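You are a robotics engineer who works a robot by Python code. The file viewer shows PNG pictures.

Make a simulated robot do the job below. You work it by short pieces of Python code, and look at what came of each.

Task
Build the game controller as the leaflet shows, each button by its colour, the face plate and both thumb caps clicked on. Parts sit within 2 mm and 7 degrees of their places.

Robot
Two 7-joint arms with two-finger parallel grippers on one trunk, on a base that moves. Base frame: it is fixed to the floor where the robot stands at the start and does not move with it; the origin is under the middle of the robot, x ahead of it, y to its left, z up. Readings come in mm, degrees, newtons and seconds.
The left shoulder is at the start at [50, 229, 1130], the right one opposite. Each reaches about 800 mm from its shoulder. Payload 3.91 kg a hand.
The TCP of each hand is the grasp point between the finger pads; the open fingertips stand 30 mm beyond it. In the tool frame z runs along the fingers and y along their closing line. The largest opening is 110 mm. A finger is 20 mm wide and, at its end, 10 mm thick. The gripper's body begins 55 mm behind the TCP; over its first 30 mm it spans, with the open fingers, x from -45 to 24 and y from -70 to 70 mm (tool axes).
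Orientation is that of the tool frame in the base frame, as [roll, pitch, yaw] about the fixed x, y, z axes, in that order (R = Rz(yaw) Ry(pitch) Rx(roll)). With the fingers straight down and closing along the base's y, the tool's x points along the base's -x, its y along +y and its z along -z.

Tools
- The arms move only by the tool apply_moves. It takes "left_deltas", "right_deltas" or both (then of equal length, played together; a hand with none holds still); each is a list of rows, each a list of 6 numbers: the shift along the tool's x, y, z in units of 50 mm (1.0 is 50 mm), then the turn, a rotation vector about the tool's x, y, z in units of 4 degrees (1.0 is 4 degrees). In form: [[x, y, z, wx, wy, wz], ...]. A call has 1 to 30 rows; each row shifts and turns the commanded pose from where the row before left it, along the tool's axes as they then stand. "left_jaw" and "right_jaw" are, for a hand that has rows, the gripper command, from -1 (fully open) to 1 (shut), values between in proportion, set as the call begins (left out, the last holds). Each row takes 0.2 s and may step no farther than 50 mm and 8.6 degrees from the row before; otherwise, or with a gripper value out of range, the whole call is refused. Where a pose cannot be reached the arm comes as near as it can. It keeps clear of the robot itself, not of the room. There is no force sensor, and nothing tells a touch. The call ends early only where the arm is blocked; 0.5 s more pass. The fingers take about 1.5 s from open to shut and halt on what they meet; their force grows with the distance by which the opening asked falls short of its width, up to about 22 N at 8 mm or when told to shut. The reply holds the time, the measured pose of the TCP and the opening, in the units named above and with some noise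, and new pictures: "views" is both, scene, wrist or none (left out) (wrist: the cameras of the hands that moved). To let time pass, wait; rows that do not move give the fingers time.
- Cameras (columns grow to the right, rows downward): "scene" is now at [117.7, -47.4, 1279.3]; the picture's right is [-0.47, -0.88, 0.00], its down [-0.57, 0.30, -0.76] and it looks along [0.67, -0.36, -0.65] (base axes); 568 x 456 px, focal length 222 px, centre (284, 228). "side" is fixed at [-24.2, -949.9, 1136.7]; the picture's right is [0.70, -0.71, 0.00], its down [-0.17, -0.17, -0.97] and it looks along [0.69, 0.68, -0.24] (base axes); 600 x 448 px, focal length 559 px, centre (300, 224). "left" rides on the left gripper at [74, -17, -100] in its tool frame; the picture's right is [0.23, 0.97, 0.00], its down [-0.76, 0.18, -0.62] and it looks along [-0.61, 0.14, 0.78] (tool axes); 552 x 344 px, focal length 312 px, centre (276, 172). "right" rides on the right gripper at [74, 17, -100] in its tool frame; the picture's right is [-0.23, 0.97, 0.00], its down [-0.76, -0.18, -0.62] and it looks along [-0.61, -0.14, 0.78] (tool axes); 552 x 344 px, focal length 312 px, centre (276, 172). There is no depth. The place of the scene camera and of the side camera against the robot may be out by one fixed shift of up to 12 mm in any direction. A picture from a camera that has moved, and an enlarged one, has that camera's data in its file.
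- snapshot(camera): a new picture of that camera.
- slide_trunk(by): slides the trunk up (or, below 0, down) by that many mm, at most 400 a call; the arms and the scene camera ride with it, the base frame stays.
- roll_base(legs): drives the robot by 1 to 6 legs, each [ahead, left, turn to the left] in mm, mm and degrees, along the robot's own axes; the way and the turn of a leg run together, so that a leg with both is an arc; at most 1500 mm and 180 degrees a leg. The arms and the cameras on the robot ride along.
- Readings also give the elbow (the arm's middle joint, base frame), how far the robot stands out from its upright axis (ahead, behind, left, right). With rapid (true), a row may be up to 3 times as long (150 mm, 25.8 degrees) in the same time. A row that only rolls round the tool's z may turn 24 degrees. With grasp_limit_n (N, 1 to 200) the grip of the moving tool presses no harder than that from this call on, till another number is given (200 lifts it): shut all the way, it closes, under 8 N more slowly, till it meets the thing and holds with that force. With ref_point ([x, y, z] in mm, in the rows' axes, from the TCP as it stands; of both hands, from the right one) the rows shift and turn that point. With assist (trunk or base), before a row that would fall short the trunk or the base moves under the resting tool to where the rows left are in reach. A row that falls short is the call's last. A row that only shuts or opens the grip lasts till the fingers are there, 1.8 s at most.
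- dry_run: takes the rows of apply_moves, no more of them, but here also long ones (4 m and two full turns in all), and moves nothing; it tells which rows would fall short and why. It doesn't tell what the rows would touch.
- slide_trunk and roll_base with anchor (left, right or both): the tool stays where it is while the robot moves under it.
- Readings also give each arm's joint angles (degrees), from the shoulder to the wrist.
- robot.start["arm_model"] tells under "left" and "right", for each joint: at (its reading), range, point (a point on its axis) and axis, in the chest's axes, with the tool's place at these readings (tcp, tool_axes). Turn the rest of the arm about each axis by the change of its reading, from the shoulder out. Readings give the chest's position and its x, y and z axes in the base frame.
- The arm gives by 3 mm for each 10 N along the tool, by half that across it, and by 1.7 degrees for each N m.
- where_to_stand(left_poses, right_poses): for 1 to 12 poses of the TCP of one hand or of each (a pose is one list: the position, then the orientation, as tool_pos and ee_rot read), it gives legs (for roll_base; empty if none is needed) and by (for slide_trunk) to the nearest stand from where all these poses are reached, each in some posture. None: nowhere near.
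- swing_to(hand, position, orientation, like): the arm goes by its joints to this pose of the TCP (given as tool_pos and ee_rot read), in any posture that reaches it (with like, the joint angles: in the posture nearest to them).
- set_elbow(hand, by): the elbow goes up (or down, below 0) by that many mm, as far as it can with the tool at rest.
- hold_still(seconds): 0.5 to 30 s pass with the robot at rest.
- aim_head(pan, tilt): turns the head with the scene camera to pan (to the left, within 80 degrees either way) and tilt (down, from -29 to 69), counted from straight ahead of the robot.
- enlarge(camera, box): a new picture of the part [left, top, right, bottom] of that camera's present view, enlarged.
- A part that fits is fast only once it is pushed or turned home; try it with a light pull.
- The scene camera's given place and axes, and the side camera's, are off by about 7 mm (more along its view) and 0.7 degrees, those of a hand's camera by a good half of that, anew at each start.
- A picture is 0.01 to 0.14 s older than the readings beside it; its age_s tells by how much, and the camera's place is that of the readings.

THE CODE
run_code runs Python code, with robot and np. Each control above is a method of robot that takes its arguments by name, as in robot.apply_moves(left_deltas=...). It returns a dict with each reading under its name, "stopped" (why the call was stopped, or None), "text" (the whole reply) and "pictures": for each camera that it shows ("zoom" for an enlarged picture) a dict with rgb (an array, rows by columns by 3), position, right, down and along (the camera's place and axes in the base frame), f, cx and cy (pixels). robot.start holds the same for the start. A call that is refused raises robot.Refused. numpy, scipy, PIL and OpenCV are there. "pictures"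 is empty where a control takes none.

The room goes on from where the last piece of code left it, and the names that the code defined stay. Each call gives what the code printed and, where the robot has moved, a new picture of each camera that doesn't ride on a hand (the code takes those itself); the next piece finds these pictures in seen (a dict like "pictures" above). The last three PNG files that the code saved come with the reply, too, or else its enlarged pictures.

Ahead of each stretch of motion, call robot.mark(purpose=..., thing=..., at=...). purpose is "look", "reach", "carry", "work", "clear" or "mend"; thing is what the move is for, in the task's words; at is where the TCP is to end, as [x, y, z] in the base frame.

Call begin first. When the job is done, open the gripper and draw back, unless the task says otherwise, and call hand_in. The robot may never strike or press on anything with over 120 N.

Request:
begin()

```text
The code runs in /workdir/runs/start0.
time_s: 0.0
left_tool_pos: [350.1, -40.4, 1124.3]
left_ee_rot: [180.0, 0.0, 180.0]
left_gripper_width: 109.9
left_joint angles: [106.7, 6.8, -73.7, 94.6, -71.3, 106.1, -87.2]
left_elbow: [346.8, 249.7, 1223.9]
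right_tool_pos: [323.3, -355.8, 1065.2]
right_ee_rot: [179.9, 0.0, -180.0]
right_gripper_width: 109.7
right_joint angles: [-3.3, 107.0, 20.1, 123.1, -66.7, 94.0, -142.5]
right_elbow: [73.5, -522.3, 1229.2]
trunk travel left (down, up): [-350.0, 153.0]
robot x, y, heading: [-0.2, -1.1, 0.1]
stands out: [411.0, 295.0, 303.0, 594.0]
chest position: [-0.6, -0.1, 1130.7]
chest axes: [[1.0, 0.0, 0.0], [0.0, 1.0, 0.0], [0.0, 0.0, 1.0]]
head pan, tilt: [-28.2, 40.2]
at 0 s; pictures: scene, side
```

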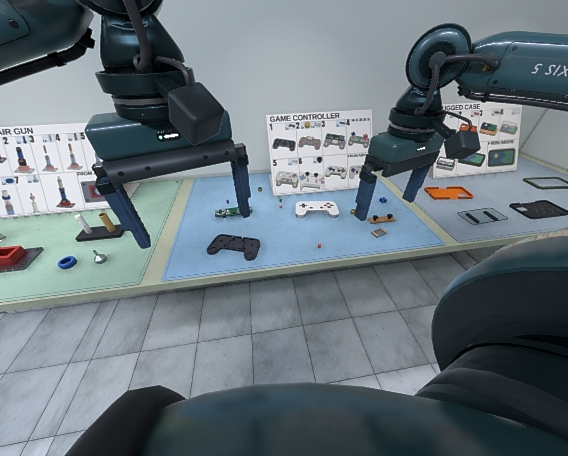

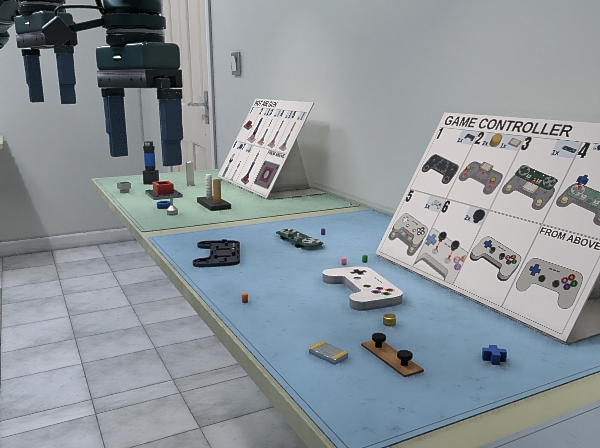

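```python
from PIL import Image
import json
print(robot.start.keys())
for k,v in robot.start.items():
    if k not in('pictures','text'): print(k,v)
for k,v in robot.start['pictures'].items():
    print(k,{a:b for a,b in v.items() if a!='rgb'})
r=robot.enlarge(camera='side',box=[370,100,600,350])
print(r.keys(), r['pictures']['zoom']['rgb'].shape, {a:b for a,b in r['pictures']['zoom'].items() if a!='rgb'})
Image.fromarray(r['pictures']['zoom']['rgb']).save('a.png')
r=robot.enlarge(camera='scene',box=[260,105,380,200])
Image.fromarray(r['pictures']['zoom']['rgb']).save('b.png')
r=robot.enlarge(camera='scene',box=[190,170,410,270])
Image.fromarray(r['pictures']['zoom']['rgb']).save('c.png')
```

```text
dict_keys(['stopped', 'text', 'time_s', 'left_tool_pos', 'left_ee_rot', 'left_gripper_width', 'left_joint angles', 'left_elbow', 'right_tool_pos', 'right_ee_rot', 'right_gripper_width', 'right_joint angles', 'right_elbow', 'trunk travel left (down, up)', 'robot x, y, heading', 'stands out', 'chest position', 'chest axes', 'head pan, tilt', 'pictures', 'arm_model'])
stopped None
time_s 0.0
left_tool_pos [350.1, -40.4, 1124.3]
left_ee_rot [180.0, 0.0, 180.0]
left_gripper_width 109.9
left_joint angles [106.7, 6.8, -73.7, 94.6, -71.3, 106.1, -87.2]
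left_elbow [346.8, 249.7, 1223.9]
right_tool_pos [323.3, -355.8, 1065.2]
right_ee_rot [179.9, 0.0, -180.0]
right_gripper_width 109.7
right_joint angles [-3.3, 107.0, 20.1, 123.1, -66.7, 94.0, -142.5]
right_elbow [73.5, -522.3, 1229.2]
trunk travel left (down, up) [-350.0, 153.0]
robot x, y, heading [-0.2, -1.1, 0.1]
stands out [411.0, 295.0, 303.0, 594.0]
chest position [-0.6, -0.1, 1130.7]
chest axes [[1.0, 0.0, 0.0], [0.0, 1.0, 0.0], [0.0, 0.0, 1.0]]
head pan, tilt [-28.2, 40.2]
arm_model {'left': {'at': [106.71, 6.84, -73.74, 94.62, -71.27, 106.08, -87.16], 'range': [[-66.0, 170.0], [-23.0, 147.0], [-147.0, 147.0], [2.0, 144.0], [-164.0, 164.0], [-115.0, 115.0], [-172.0, 172.0]], 'point': [[50.0, 164.6, 0.0], [50.0, 229.0, 0.0], [138.4, 240.1, 26.5], [345.4, 246.8, 94.5], [359.8, 155.6, 127.3], [350.1, -40.2, 183.8], [350.1, -40.2, 128.8]], 'axis': [[0.0, -1.0, 0.0], [-0.2875, 0.0, 0.9578], [-0.951, -0.1191, -0.2854], [0.3079, -0.278, -0.9099], [0.0477, 0.9597, -0.277], [0.9988, -0.0496, 0.0002], [-0.0002, 0.0001, 1.0]], 'slides': [False, False, False, False, False, False, False], 'tcp': [350.1, -40.2, -6.2], 'tool_axes': [[-1.0, 0.0, -0.0002], [0.0, 1.0, -0.0001], [0.0002, -0.0001, -1.0]]}, 'right': {'at': [-3.35, 107.04, 20.12, 123.15, -66.71, 93.96, -142.47], 'range': [[-66.0, 170.0], [-23.0, 147.0], [-147.0, 147.0], [2.0, 144.0], [-164.0, 164.0], [-115.0, 115.0], [-172.0, 172.0]], 'point': [[50.0, -164.6, 0.0], [50.0, -229.0, 0.0], [51.6, -317.9, 27.2], [74.4, -523.4, 96.2], [161.2, -480.0, 110.7], [322.7, -356.1, 124.8], [322.7, -356.1, 69.8]], 'axis': [[0.0, -1.0, 0.0], [-0.9983, 0.0, 0.0584], [0.0171, -0.9561, 0.2926], [-0.291, 0.2752, 0.9163], [0.7915, 0.6072, 0.069], [-0.6086, 0.7934, -0.0001], [0.0001, -0.0001, -1.0]], 'slides': [False, False, False, False,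 False, False, False], 'tcp': [322.7, -356.1, -65.2], 'tool_axes': [[-1.0, 0.0006, -0.0001], [0.0006, 1.0, -0.0001], [0.0001, -0.0001, -1.0]]}}
scene {'position': array([ 117.7,  -47.4, 1279.3]), 'right': array([-0.4721, -0.8816,  0.    ]), 'down': array([-0.5689,  0.3046, -0.7639]), 'along': array([ 0.6735, -0.3606, -0.6453]), 'f': 222.0, 'cx': 284.0, 'cy': 228.0, 'age_s': 0.024}
right {'position': array([ 249.2, -340.1, 1165.7]), 'right': array([ 0.2279,  0.9737, -0.002 ]), 'down': array([ 0.7608, -0.1768,  0.6246]), 'along': array([ 0.6078, -0.1439, -0.781 ]), 'f': 311.7, 'cx': 276.0, 'cy': 172.0, 'age_s': 0.035}
left {'position': array([ 277.1,  -56.5, 1223.5]), 'right': array([-0.2248,  0.9744,  0.    ]), 'down': array([0.7618, 0.1758, 0.6237]), 'along': array([ 0.6077,  0.1402, -0.7817]), 'f': 311.7, 'cx': 276.0, 'cy': 172.0, 'age_s': 0.044}
side {'position': array([ -24.2, -949.9, 1136.7]), 'right': array([ 0.7007, -0.7134,  0.    ]), 'down': array([-0.1732, -0.1702, -0.9701]), 'along': array([ 0.6921,  0.6798, -0.2428]), 'f': 559.1, 'cx': 300.0, 'cy': 224.0, 'age_s': 0.022}
dict_keys(['stopped', 'text', '1.79 times; it has an f, cx and cy of its own', 'pictures']) (448, 600, 3) {'position': array([ -24.2, -949.9, 1136.7]), 'right': array([ 0.7007, -0.7134,  0.    ]), 'down': array([-0.1732, -0.1702, -0.9701]), 'along': array([ 0.6921,  0.6798, -0.2428]), 'f': 1001.9, 'cx': 62.4, 'cy': 222.2, 'age_s': 0.022}
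at 0 s; pictures: a.png, b.png, c.png
```

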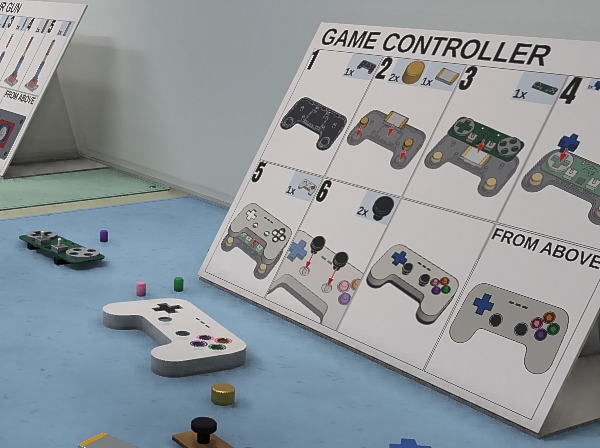

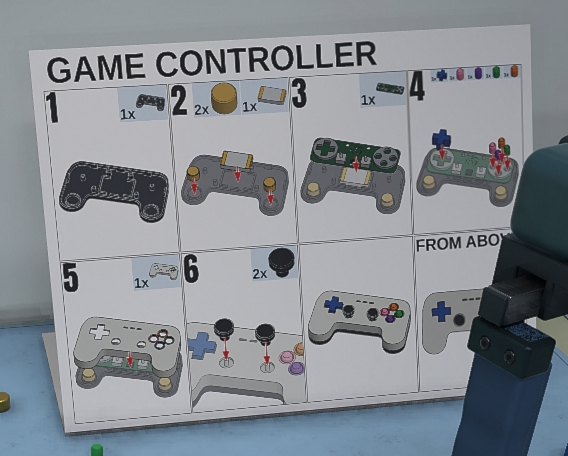

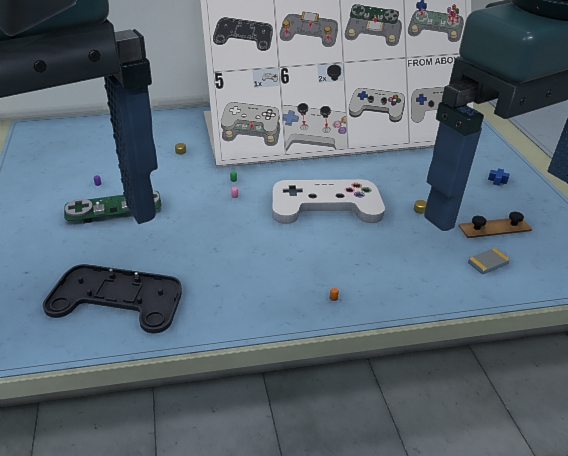

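```python
def z(cam,box,name=None):
    r=robot.enlarge(camera=cam,box=box)
    p=r['pictures']['zoom']
    if name: Image.fromarray(p['rgb']).save(name)
    return p
def snap(cam,name=None,up=1):
    p=robot.snapshot(camera=cam)['pictures'][cam]
    if name: 
        im=Image.fromarray(p['rgb'])
        if up!=1: im=im.resize((im.width*up,im.height*up),Image.LANCZOS)
        im.save(name)
    return p
def tile(ims,name,cols=2):
    ims=[i['rgb'] if isinstance(i,dict) else i for i in ims]
    h=max(i.shape[0] for i in ims);w=max(i.shape[1] for i in ims)
    rows=(len(ims)+cols-1)//cols
    o=np.zeros((rows*h,cols*w,3),np.uint8)
    for k,i in enumerate(ims):
        o[(k//cols)*h:(k//cols)*h+i.shape[0],(k%cols)*w:(k%cols)*w+i.shape[1]]=i
    Image.fromarray(o).save(name)
tile([z('side',[410,125,510,200]),z('side',[490,135,600,217]),z('side',[385,190,485,285]),z('side',[500,225,600,320])],'a.png')
tile([z('scene',[266,118,306,160]),z('scene',[300,118,340,160]),z('scene',[335,118,375,160]),z('scene',[268,158,328,198])],'b.png')
tile([snap('left'),snap('right')],'c.png',1)
```

```text
at 0 s; pictures: a.png, b.png, c.png
```

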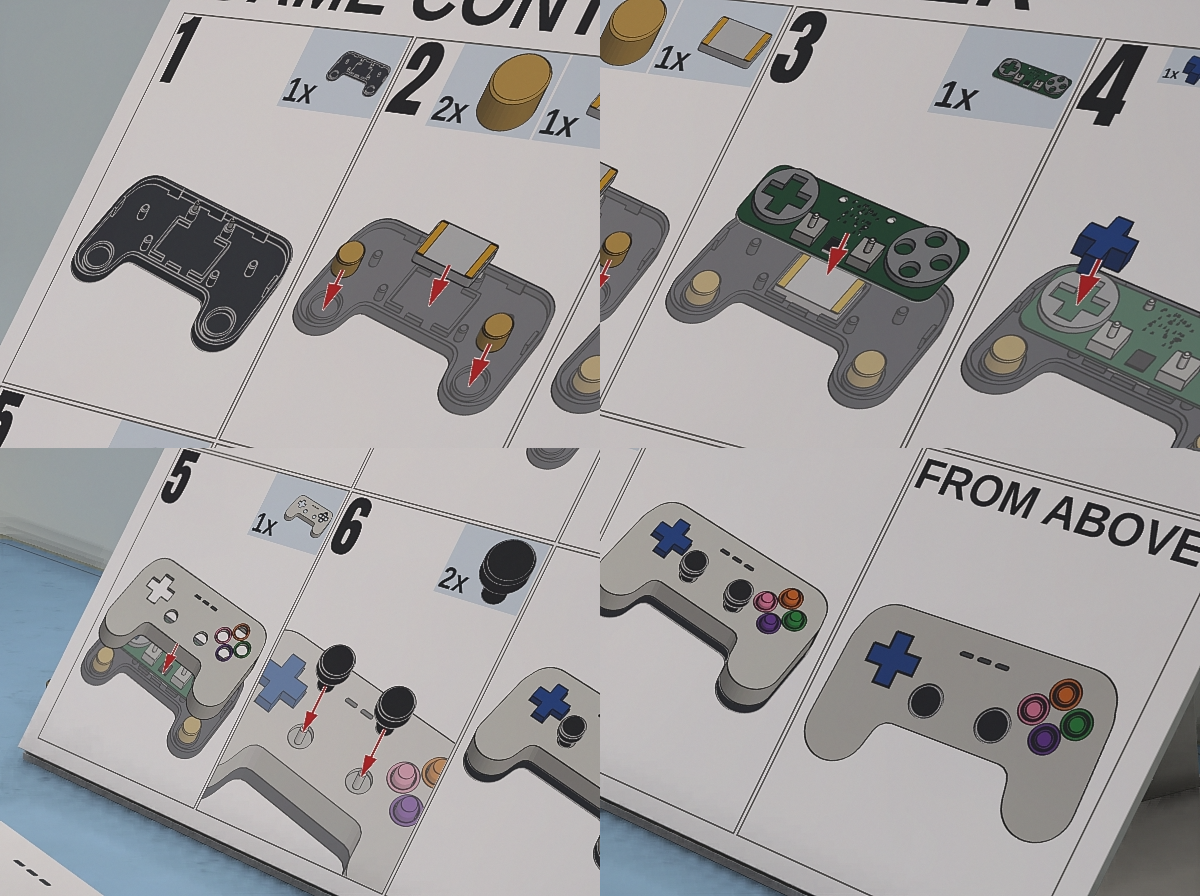

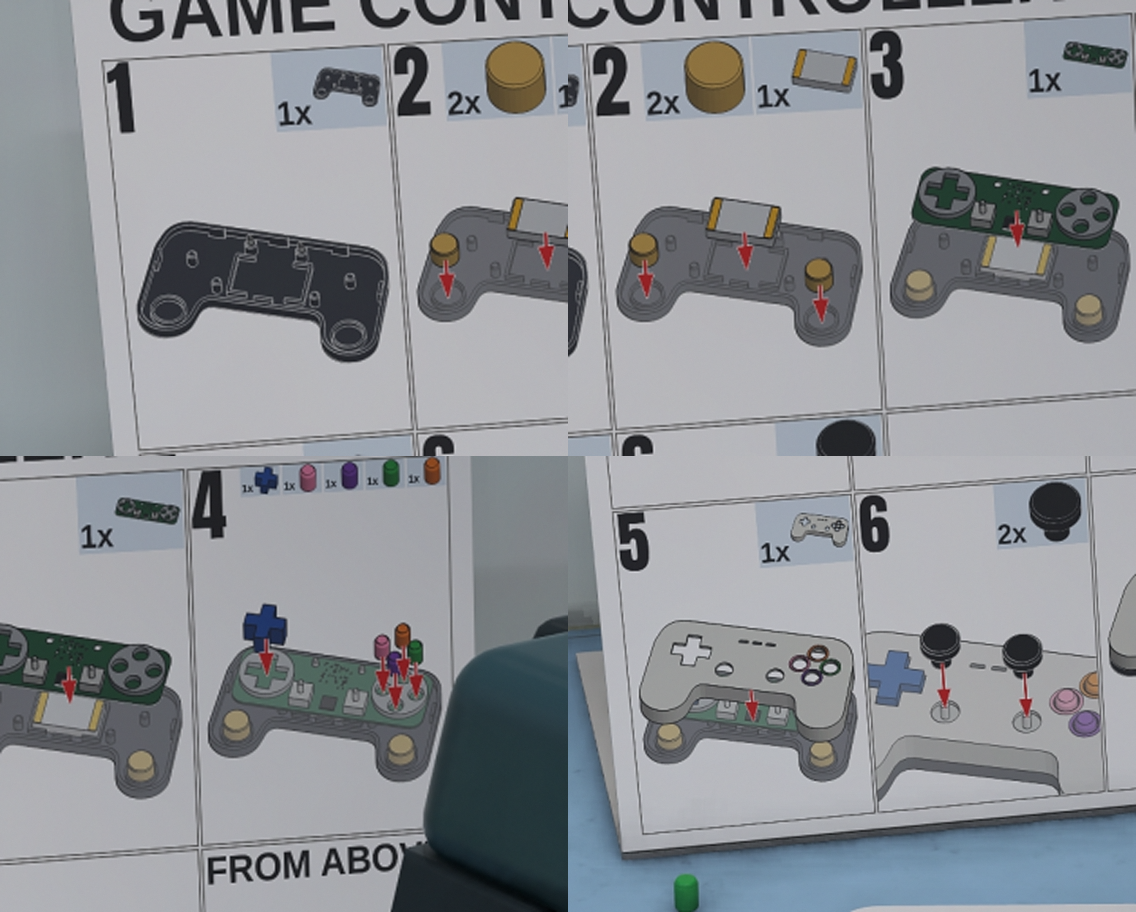

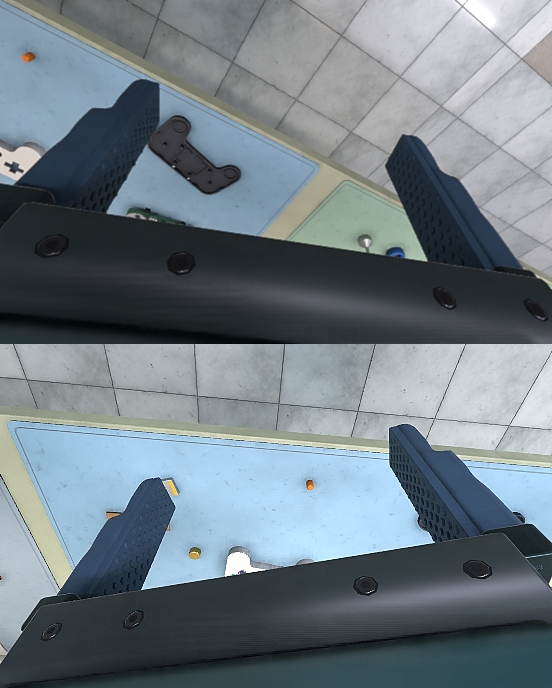

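```python
def ray(p,u,v):
    d=np.array(p['along'])+np.array(p['right'])*(u-p['cx'])/p['f']+np.array(p['down'])*(v-p['cy'])/p['f']
    return np.array(p['position'],float),d/np.linalg.norm(d)
def proj(p,X):
    X=np.array(X,float); d=X-np.array(p['position'])
    zz=d@np.array(p['along'])
    return np.stack([p['cx']+p['f']*(d@np.array(p['right']))/zz,p['cy']+p['f']*(d@np.array(p['down']))/zz],-1)
def onz(p,u,v,zz):
    o,d=ray(p,u,v); return o+d*(zz-o[2])/d[2]
def tri(obs):
    A=np.zeros((3,3));b=np.zeros(3);R=[]
    for p,u,v in obs:
        o,d=ray(p,u,v);M=np.eye(3)-np.outer(d,d);A+=M;b+=M@o;R.append((M,o))
    X=np.linalg.solve(A,b)
    return X,[round(float(np.linalg.norm(M@(X-o))),2) for M,o in R]
np.set_printoptions(precision=2,suppress=True,linewidth=150)
S0=robot.start['pictures']
print(tri([(S0['scene'],319.5,245.5),(S0['side'],245,298),(S0['left'],28,57),(S0['right'],310,141)]))
print(tri([(S0['left'],28,57),(S0['right'],310,141)]))
print(tri([(S0['scene'],319.5,245.5),(S0['side'],245,298)]))
Z={}
Z['sd_shell']=z('side',[170,215,270,290]);Z['sd_board']=z('side',[260,205,360,280]);Z['sd_face']=z('side',[310,250,410,325]);Z['sd_caps']=z('side',[340,310,440,385])
tile([Z[k] for k in ['sd_shell','sd_board','sd_face','sd_caps']],'a.png')
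Z['sc_shell']=z('scene',[200,222,266,275]);Z['sc_board']=z('scene',[208,180,274,233]);Z['sc_face']=z('scene',[275,182,345,238]);Z['sc_caps']=z('scene',[342,190,408,243])
tile([Z[k] for k in ['sc_shell','sc_board','sc_face','sc_caps']],'b.png')
Z['l_shell']=z('left',[135,110,255,200]);Z['sd_bat']=z('side',[290,320,370,380]);Z['sd_dp']=z('side',[455,325,535,385]);Z['r_btn']=z('right',[280,120,340,165])
tile([Z[k] for k in ['l_shell','sd_bat','sd_dp','r_btn']],'c.png')
```

```text
(array([ 475.09, -345.29,  825.03]), [8.88, 2.86, 11.48, 3.03])
(array([ 488.59, -348.61,  801.87]), [0.77, 0.77])
(array([ 469.61, -351.1 ,  830.96]), [0.32, 0.32])
at 0 s; pictures: a.png, b.png, c.png
```

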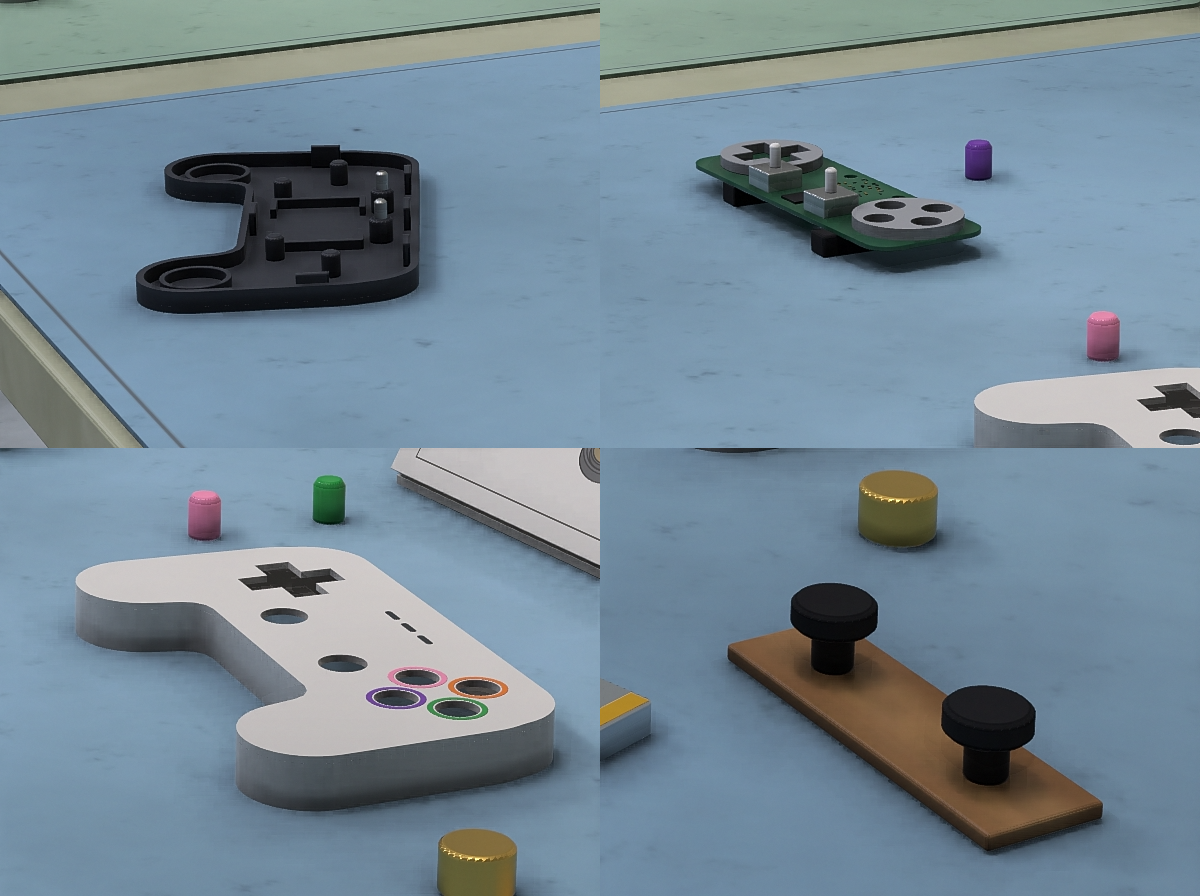

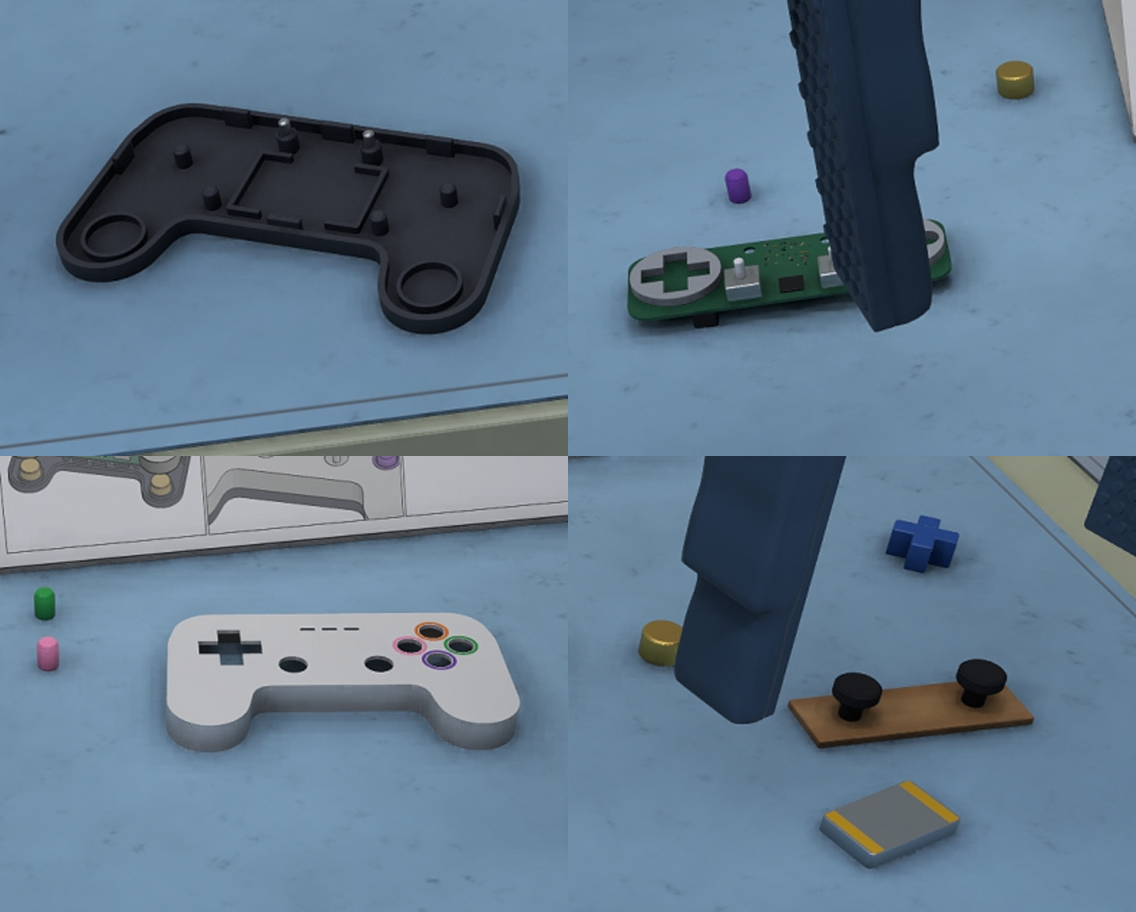

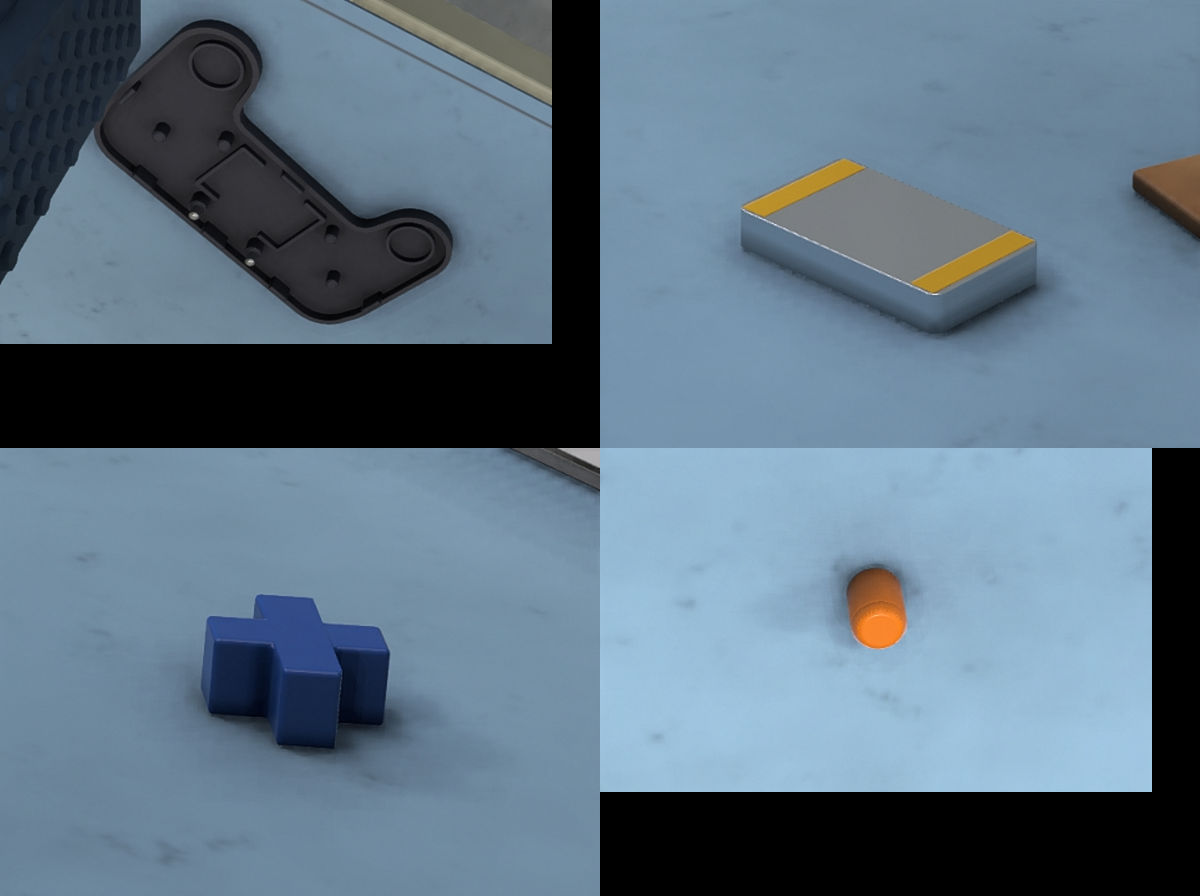

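```python
for i in range(5):
    r=robot.snapshot(camera='right'); p=r['pictures']['right']
    print(p['position'],np.array(p['along'])*100,np.array(p['right'])*100,p['age_s'])
print(r['text']); print(r.keys())
r=robot.enlarge(camera='right',box=[100,110,192,167]);print(r['text'])
for n,(u,v) in dict(shell=(234,246),board=(230,212),purple=(229.5,201),w1=(260,189),green=(280.5,199),pink=(281,205.5),face=(317,207),orange=(319.5,245),w2=(353,212),dpad=(383,200),cap1=(375.5,217),cap2=(390,216),bat=(379,233),leafL=(274,196),leafR=(360,189),edgeL=(163,290),edgeR=(445,252)).items():
    print(n,onz(S0['scene'],u,v,828))
tile([z('right',[100,120,192,177]),z('right',[360,70,452,127]),z('left',[90,70,182,127]),z('left',[360,120,452,177])],'a.png')
snap('right','b.png',2)
```

```text
[ 249.2 -340.1 1165.7] [ 60.78 -14.39 -78.1 ] [22.79 97.37 -0.2 ] 0.035
[ 249.2 -340.1 1165.7] [ 60.78 -14.39 -78.1 ] [22.79 97.37 -0.2 ] 0.035
[ 249.2 -340.1 1165.7] [ 60.78 -14.39 -78.1 ] [22.79 97.37 -0.2 ] 0.035
[ 249.2 -340.1 1165.7] [ 60.78 -14.39 -78.1 ] [22.79 97.37 -0.2 ] 0.035
[ 249.2 -340.1 1165.7] [ 60.78 -14.39 -78.1 ] [22.79 97.37 -0.2 ] 0.035
taken
dict_keys(['stopped', 'text', 'taken', 'pictures'])
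6.00 times; it has an f, cx and cy of its own
shell [ 585.89 -135.04  828.  ]
board [ 751.81 -175.94  828.  ]
purple [ 819.16 -195.45  828.  ]
w1 [ 845.71 -328.9   828.  ]
green [ 742.52 -367.14  828.  ]
pink [ 703.83 -349.04  828.  ]
face [ 635.23 -457.29  828.  ]
orange [ 473.23 -354.07  828.  ]
w2 [ 551.81 -549.41  828.  ]
dpad [ 557.3  -698.65  828.  ]
cap1 [ 494.45 -596.48  828.  ]
cap2 [ 475.47 -643.65  828.  ]
bat [ 430.14 -545.36  828.  ]
leafL [ 772.71 -355.01  828.  ]
leafR [ 657.94 -679.55  828.  ]
edgeL [523.43  60.34 828.  ]
edgeR [ 284.87 -646.97  828.  ]
at 0 s; pictures: a.png, b.png
```

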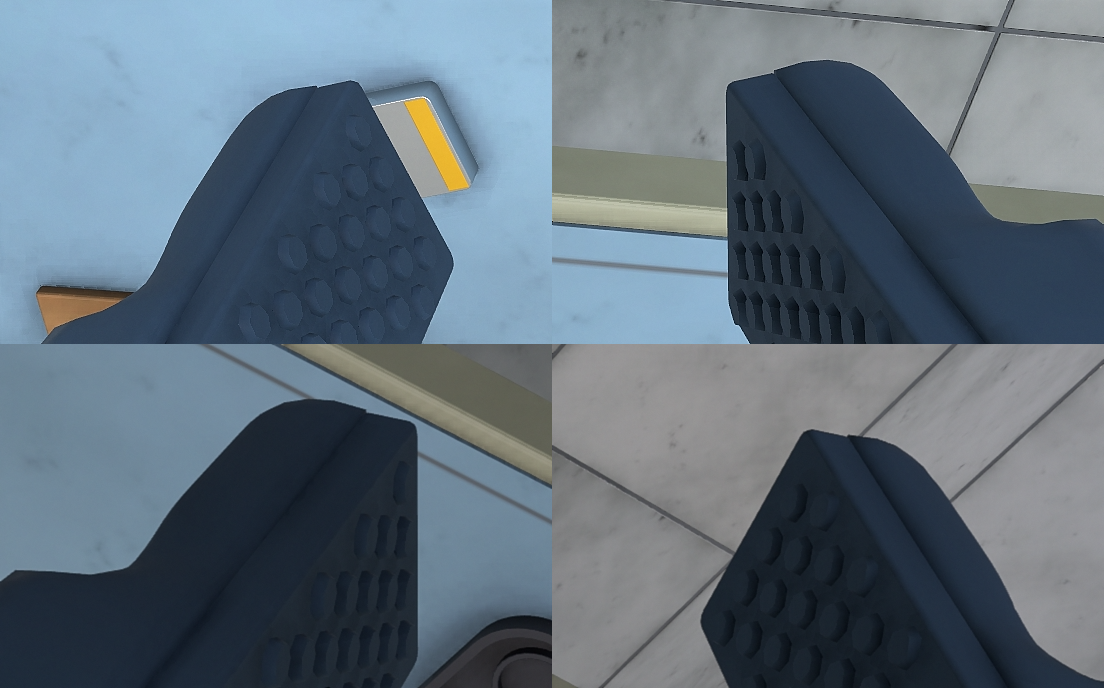

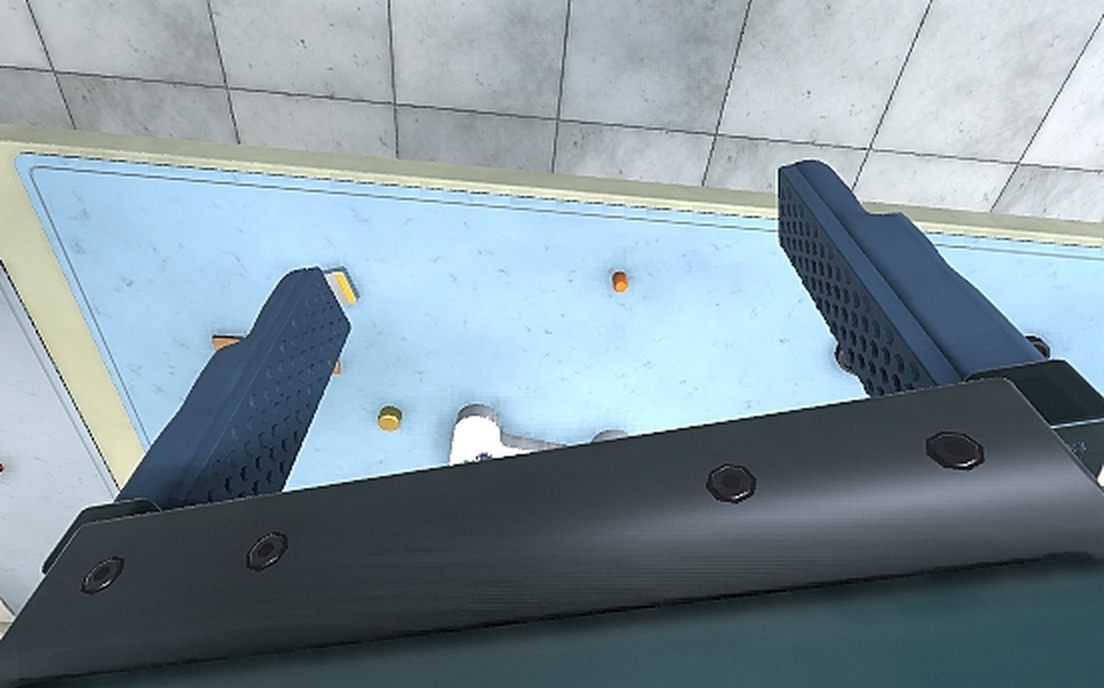

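```python
from scipy.spatial.transform import Rotation as Rot
from scipy.optimize import least_squares
import cv2, pickle
def P(x,y,zz,psi): return [x,y,zz,180,0,((180+psi)+180)%360-180]
poses=[P(586,-135,850,-37),P(586,-135,850,-127),P(752,-176,850,-110),P(819,-195,850,-20),P(846,-329,850,-20),P(742,-367,850,-20),P(635,-457,850,-115),P(473,-354,850,-37),P(557,-699,850,-80),P(430,-545,850,-90),P(846,-329,950,-20)]
r=robot.where_to_stand(right_poses=poses);print(r['text'])
# store hi-res mosaics of the start views
def mosaic(cam,box,k=6):
    p0=snap(cam);H,W=p0['rgb'].shape[:2]
    w,h=W/k,H/k
    l,t,rr,b=box
    out=np.zeros((int((b-t)*k),int((rr-l)*k),3),np.uint8)
    cx=(p0['cx']-l)*k;cy=(p0['cy']-t)*k;f=p0['f']*k
    wi,hi=int(w),int(h)
    ys=list(range(t,b,hi-1));xs=list(range(l,rr,wi-1))
    for y in ys:
        for x in xs:
            x0=min(x,W-wi);y0=min(y,H-hi)
            q=z(cam,[x0,y0,x0+wi,y0+hi])
            s=f/q['f']
            M=np.array([[s,0,cx-s*q['cx']+0.5*s-0.5],[0,s,cy-s*q['cy']+0.5*s-0.5]])
            im=cv2.warpAffine(q['rgb'],M,(out.shape[1],out.shape[0]),flags=cv2.INTER_LINEAR,borderMode=cv2.BORDER_REPLICATE)
            m=cv2.warpAffine(np.ones(q['rgb'].shape[:2],np.uint8),M,(out.shape[1],out.shape[0]),flags=cv2.INTER_NEAREST)>0
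            out[m]=im[m]
    p=dict(p0);p.update(rgb=out,f=f,cx=cx,cy=cy);return p
import time
t=time.time()
for b in ([100,110,192,167],[100,110,193,167],[101,110,193,168],[100.5,110,192.5,167.33]):
    q=z('right',b);print(b,q['f'],q['cx'],q['cy'])
M0={}
M0['side']=mosaic('side',[130,190,600,440]);print(time.time()-t)
M0['scene']=mosaic('scene',[155,165,455,295])
M0['left']=mosaic('left',[0,30,340,240])
M0['right']=mosaic('right',[0,60,552,240]);print(time.time()-t)
Image.fromarray(M0['scene']['rgb']).save('a.png')
Image.fromarray(M0['left']['rgb']).save('b.png')
```

```text
legs: [[225.0, -75.0, 0.0], [0.0, 0.0, 30.0]]
by: 100.0
[100, 110, 192, 167] 1870.0 1056.0 373.0
[100, 110, 193, 167] 1849.9 1044.6 370.8
[101, 110, 193, 168] 1848.5 1041.1 367.7
[100.5, 110, 192.5, 167.33] 1870.0 1053.0 372.1
19.29957914352417
63.63074207305908
at 0 s; pictures: scene, side, a.png
```

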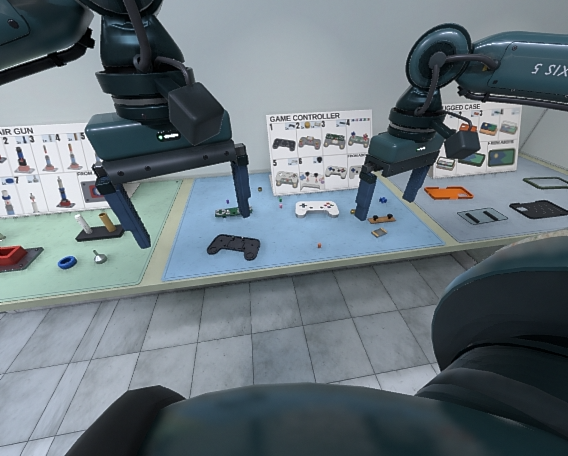

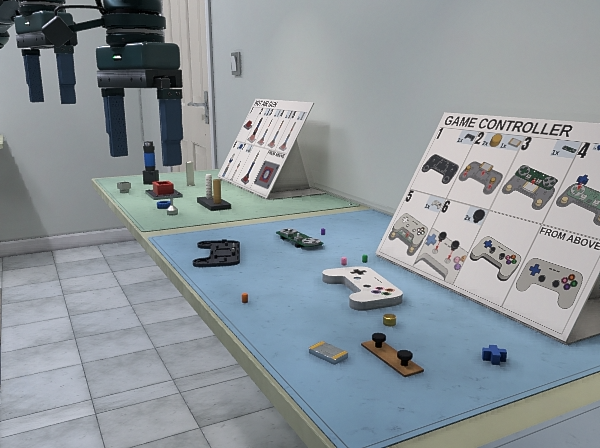

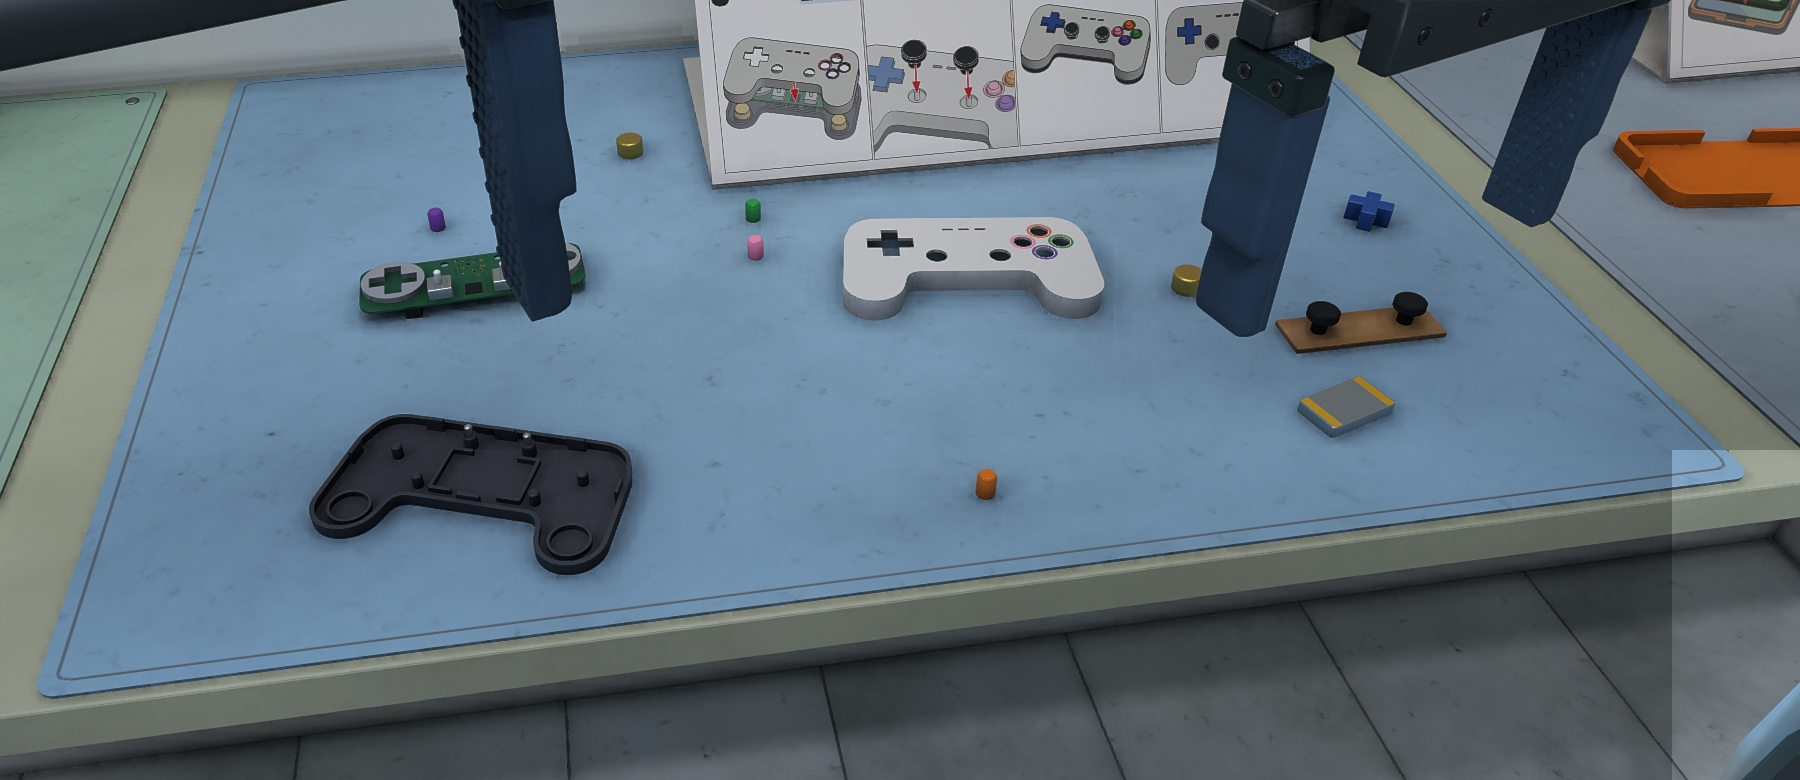

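```python
pickle.dump((M0,S0),open('m0.pkl','wb'))
Image.fromarray(M0['side']['rgb']).resize((1880,1000),Image.LANCZOS).save('a.png')
Image.fromarray(M0['left']['rgb']).resize((1360,840),Image.LANCZOS).save('b.png')
Image.fromarray(M0['right']['rgb']).resize((1656,540),Image.LANCZOS).save('c.png')
```

```text
at 0 s; pictures: a.png, b.png, c.png
```

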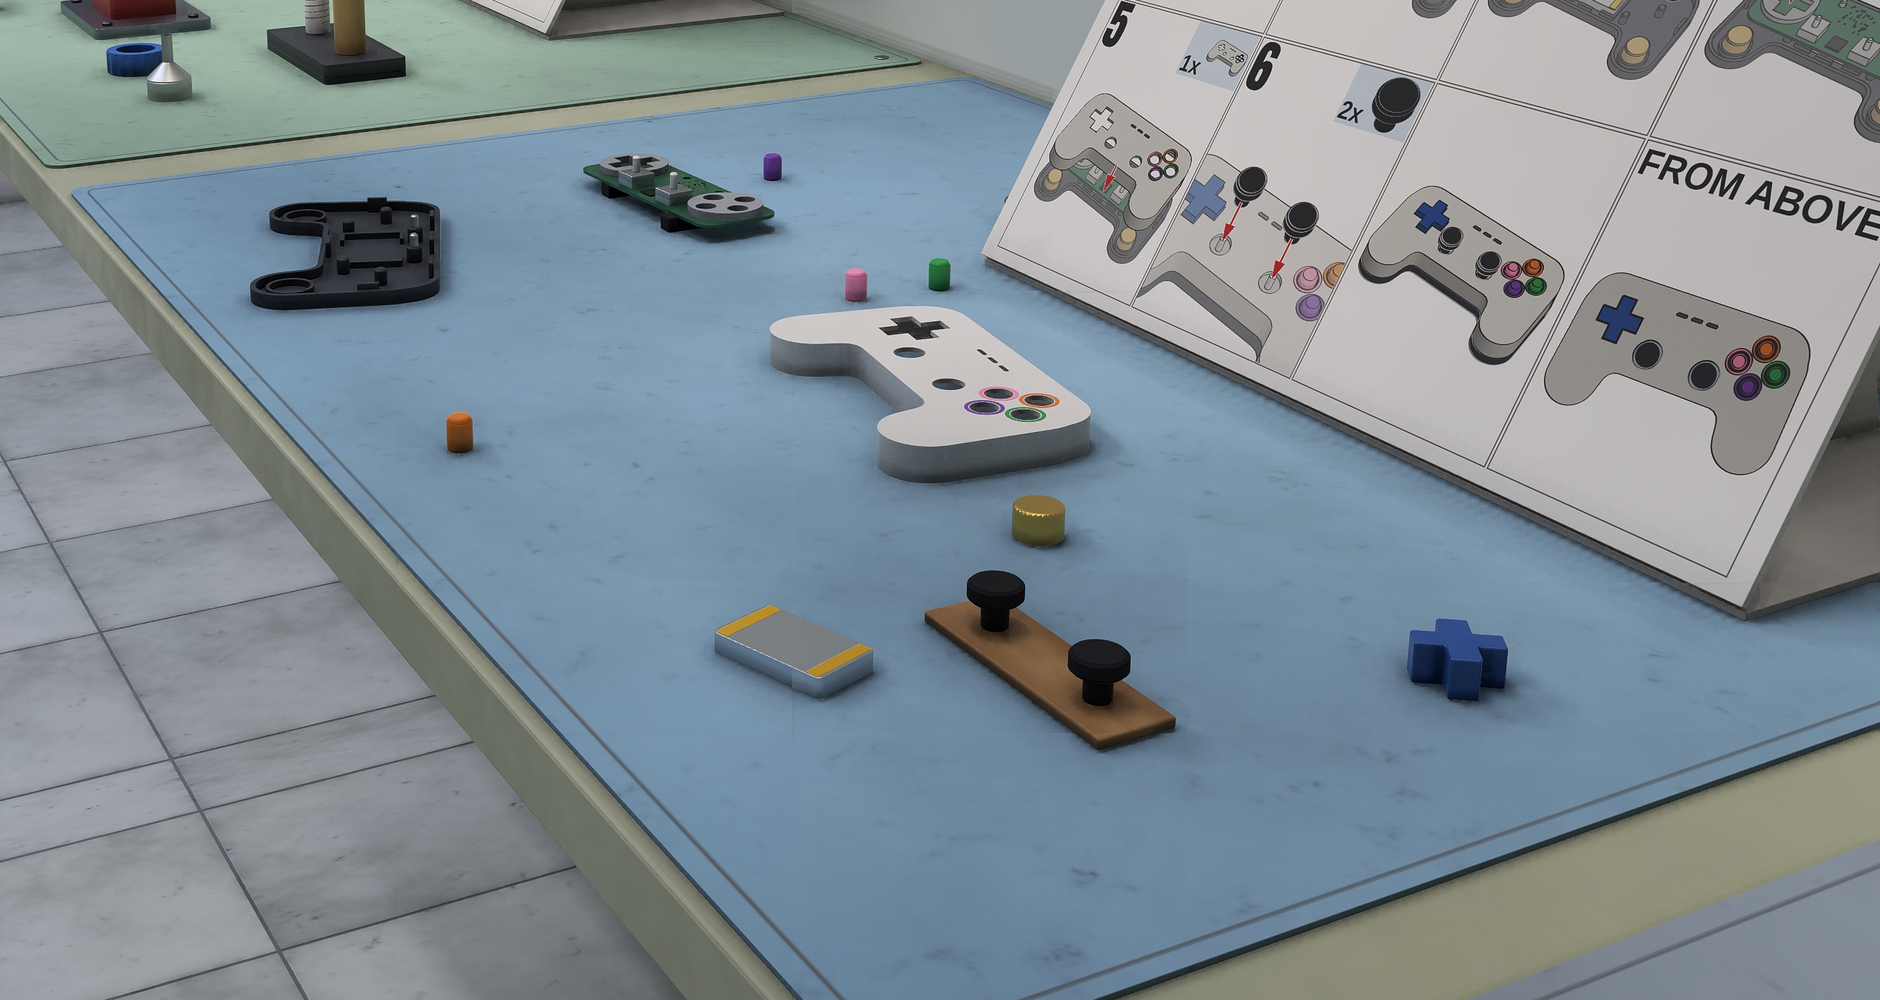

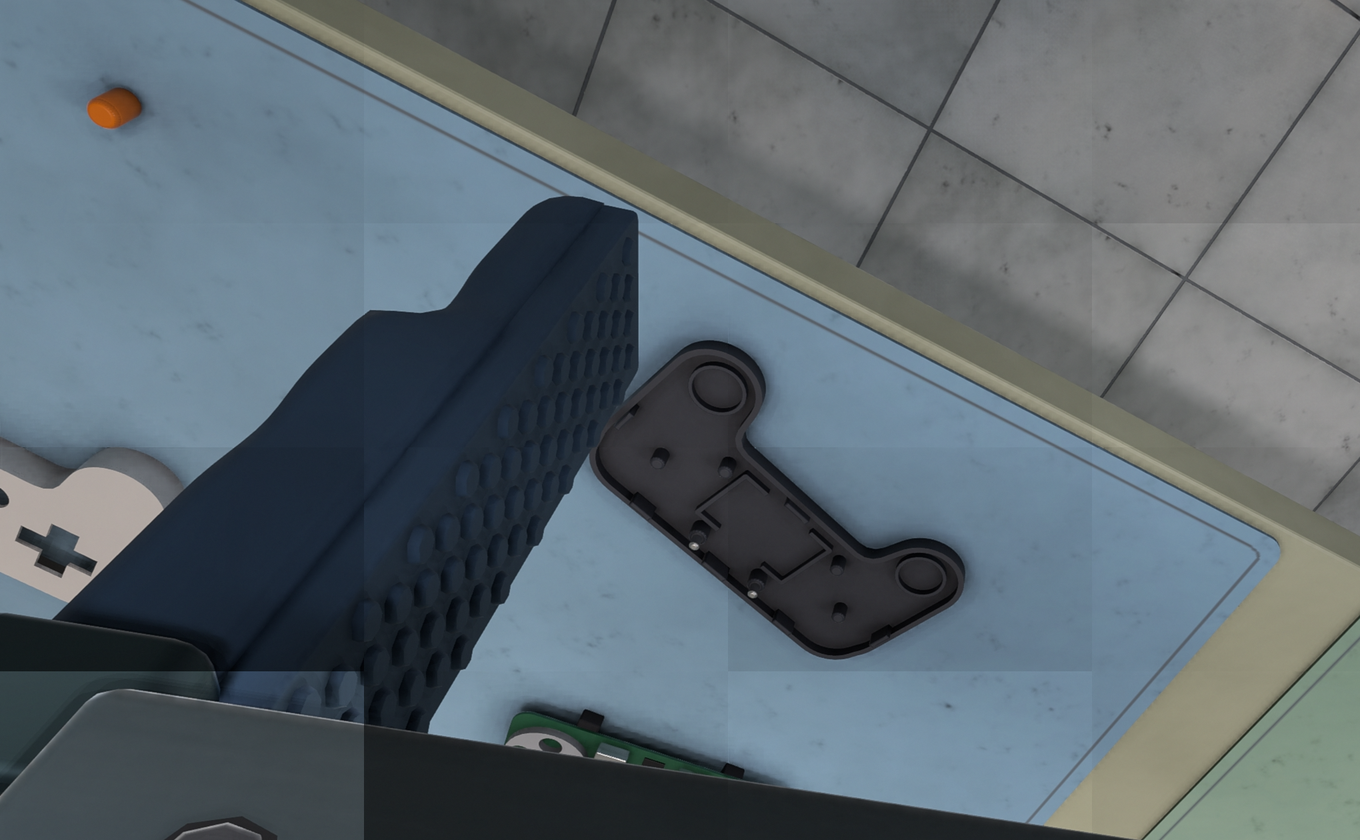

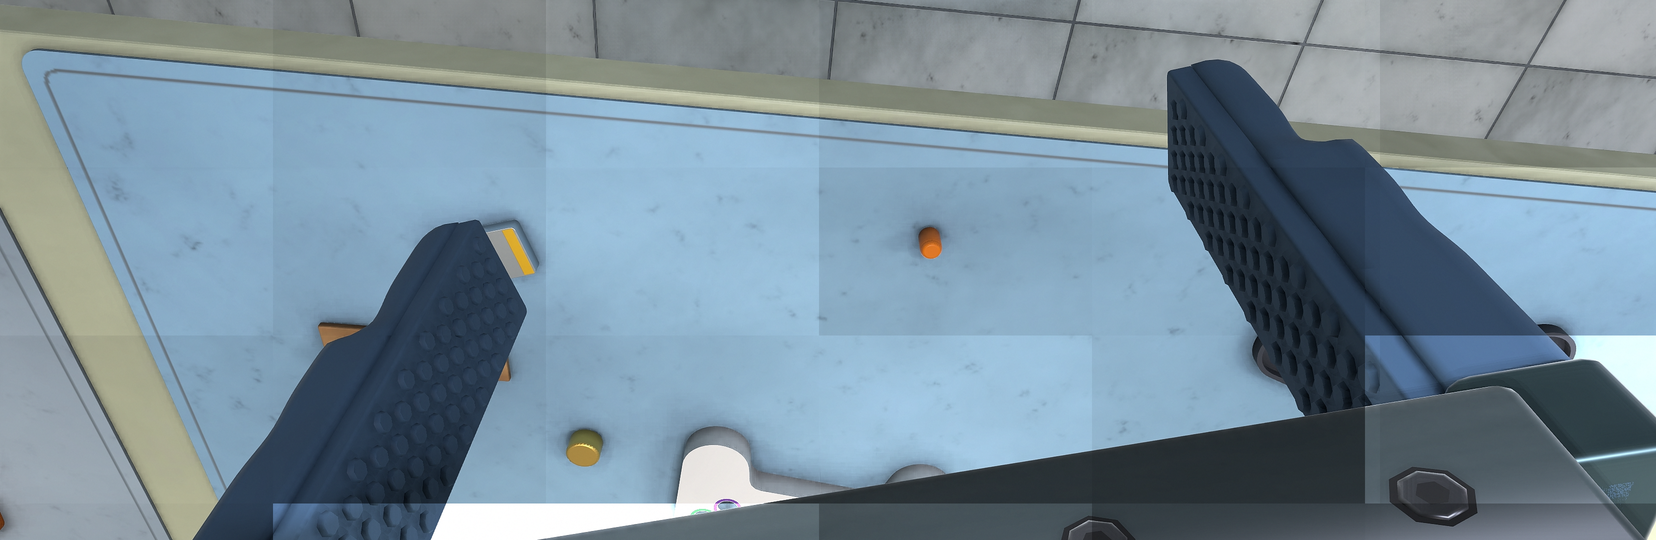

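```python
man={'scene':dict(orange=(987,475),pinL=(467.5,428),pinR=(526.5,436),cFL=(59,678),cFR=(1725,468),bL=(1299,405),bT=(1360,377),bR=(1394,402),bB=(1332,430),w2=(1188,273),
 sL=(936.5,255.5),sR=(1000,255),hp=(1022,241.5),ho=(1039,231),hg=(1060,241),hv=(1044.5,252),green=(753,203),pink=(755.5,240),purple=(435.5,212),cap1=(1323,311),cap2=(1410,302),dpad=(1370,204),stL=(436.5,272),ringL=(350,506),ringR=(570,540),leafL=(712,184)),
 'side':dict(orange=(459.5,416),pinL=(414,215),pinR=(413.5,234),bB=(715,630),bL=(772,604),bT=(873,649),bR=(821,679),w2=(1038.5,505.5),sL=(908.5,352.5),sR=(948,384),hp=(998,394),ho=(1039,400.5),hg=(1025,415),hv=(984.5,407.5),green=(939.5,261),pink=(856,272),purple=(772.5,156),cap1=(996,582),cap2=(1099,653),dpad=(1457,638),stL=(636,157),cFL=(89,190),ringL=(305.5,214),ringR=(290,285),leafL=(982,253)),
 'left':dict(orange=(104,112),pinR=(694,546),pinL=(752,594),cFL=(1259,556),ringR=(718,388),ringL=(921,575)),
 'right':dict(orange=(931,250),w2=(584,453),cFR=(47,73),bB=(514,227),bL=(535,273))}
sc={'scene':1,'side':1.5,'left':1.5,'right':2}
def adj(p,d):
    q=dict(p);R=Rot.from_rotvec(np.radians(d[3:6])).as_matrix()
    q['position']=np.array(p['position'])+d[:3]
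    A=np.array([p['right'],p['down'],p['along']]).T
    U,_,Vt=np.linalg.svd(A);A=R@U@Vt
    q['right'],q['down'],q['along']=A.T
    return q
cams=list(man);names=sorted({n for c in man for n in man[c]})
X0=np.array([tri([(M0[c],man[c][n][0]*sc[c],man[c][n][1]*sc[c]) for c in cams if n in man[c]])[0] for n in names])
sig={'scene':(7,.5),'side':(7,.5),'left':(2.5,.3),'right':(2.5,.3)}
def res(x):
    o=[];X=x[24:].reshape(-1,3)
    for i,c in enumerate(cams):
        d=x[6*i:6*i+6];q=adj(M0[c],d)
        o+=list(d[:3]/sig[c][0])+list(d[3:]/sig[c][1])
        for n,uv in man[c].items():
            o+=list((proj(q,X[names.index(n)])-np.array(uv)*sc[c])/(1.5*sc[c]))
    g=lambda n:X[names.index(n)][2]
    o+=[(g('cFL')-g('cFR'))/.3]+[(g(n)-g('orange'))/.3 for n in('green','pink','purple')]+[(g('sL')-g('hg'))/.3,(g('cap1')-g('cap2'))/.3]
    return np.array(o)
s=least_squares(res,np.r_[np.zeros(24),X0.ravel()],loss='soft_l1')
print(s.x[:24].reshape(4,6),np.sqrt(np.mean(s.fun**2)))
PT={n:X for n,X in zip(names,s.x[24:].reshape(-1,3))}
for n in names:print(n,PT[n])
C0={c:adj(M0[c],s.x[6*i:6*i+6]) for i,c in enumerate(cams)}
print('w1',onz(C0['scene'],629.5,140,PT['w2'][2]))
```

```text
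[[-8.13  5.01 -3.81  0.66 -0.76  0.82]
 [ 0.73 -5.71 -7.92 -0.19  0.24 -0.24]
 [ 1.72 -3.25 -0.93 -0.3   0.02  0.04]
 [-0.88  3.46  3.19  0.05  0.   -0.1 ]] 0.499366930702354
bB [ 433.57 -525.07  811.44]
bL [ 458.42 -526.2   811.7 ]
bR [ 433.35 -568.4   811.3 ]
bT [ 457.16 -568.39  812.04]
cFL [581.94  75.96 804.19]
cFR [ 325.09 -682.84  804.18]
cap1 [ 500.8  -581.28  823.15]
cap2 [ 484.01 -630.4   823.11]
dpad [ 574.79 -696.25  817.93]
green [ 762.2  -356.28  818.13]
hg [ 630.92 -498.82  819.36]
ho [ 646.21 -494.25  819.49]
hp [ 641.66 -478.43  819.25]
hv [ 626.03 -483.63  819.44]
leafL [ 806.27 -347.89  810.54]
orange [ 483.79 -345.35  818.11]
pinL [ 637.73 -129.98  820.54]
pinR [ 617.45 -154.54  820.46]
pink [ 723.57 -338.74  818.1 ]
purple [ 849.73 -174.48  818.09]
ringL [620.88 -62.88 810.28]
ringR [ 547.7  -150.46  810.2 ]
sL [ 653.83 -424.87  819.39]
sR [ 636.15 -458.49  819.53]
stL [ 767.36 -153.06  829.38]
w2 [ 571.16 -547.57  816.3 ]
w1 [ 876.69 -318.72  816.3 ]
at 0 s; pictures: none, as the robot has not moved
```

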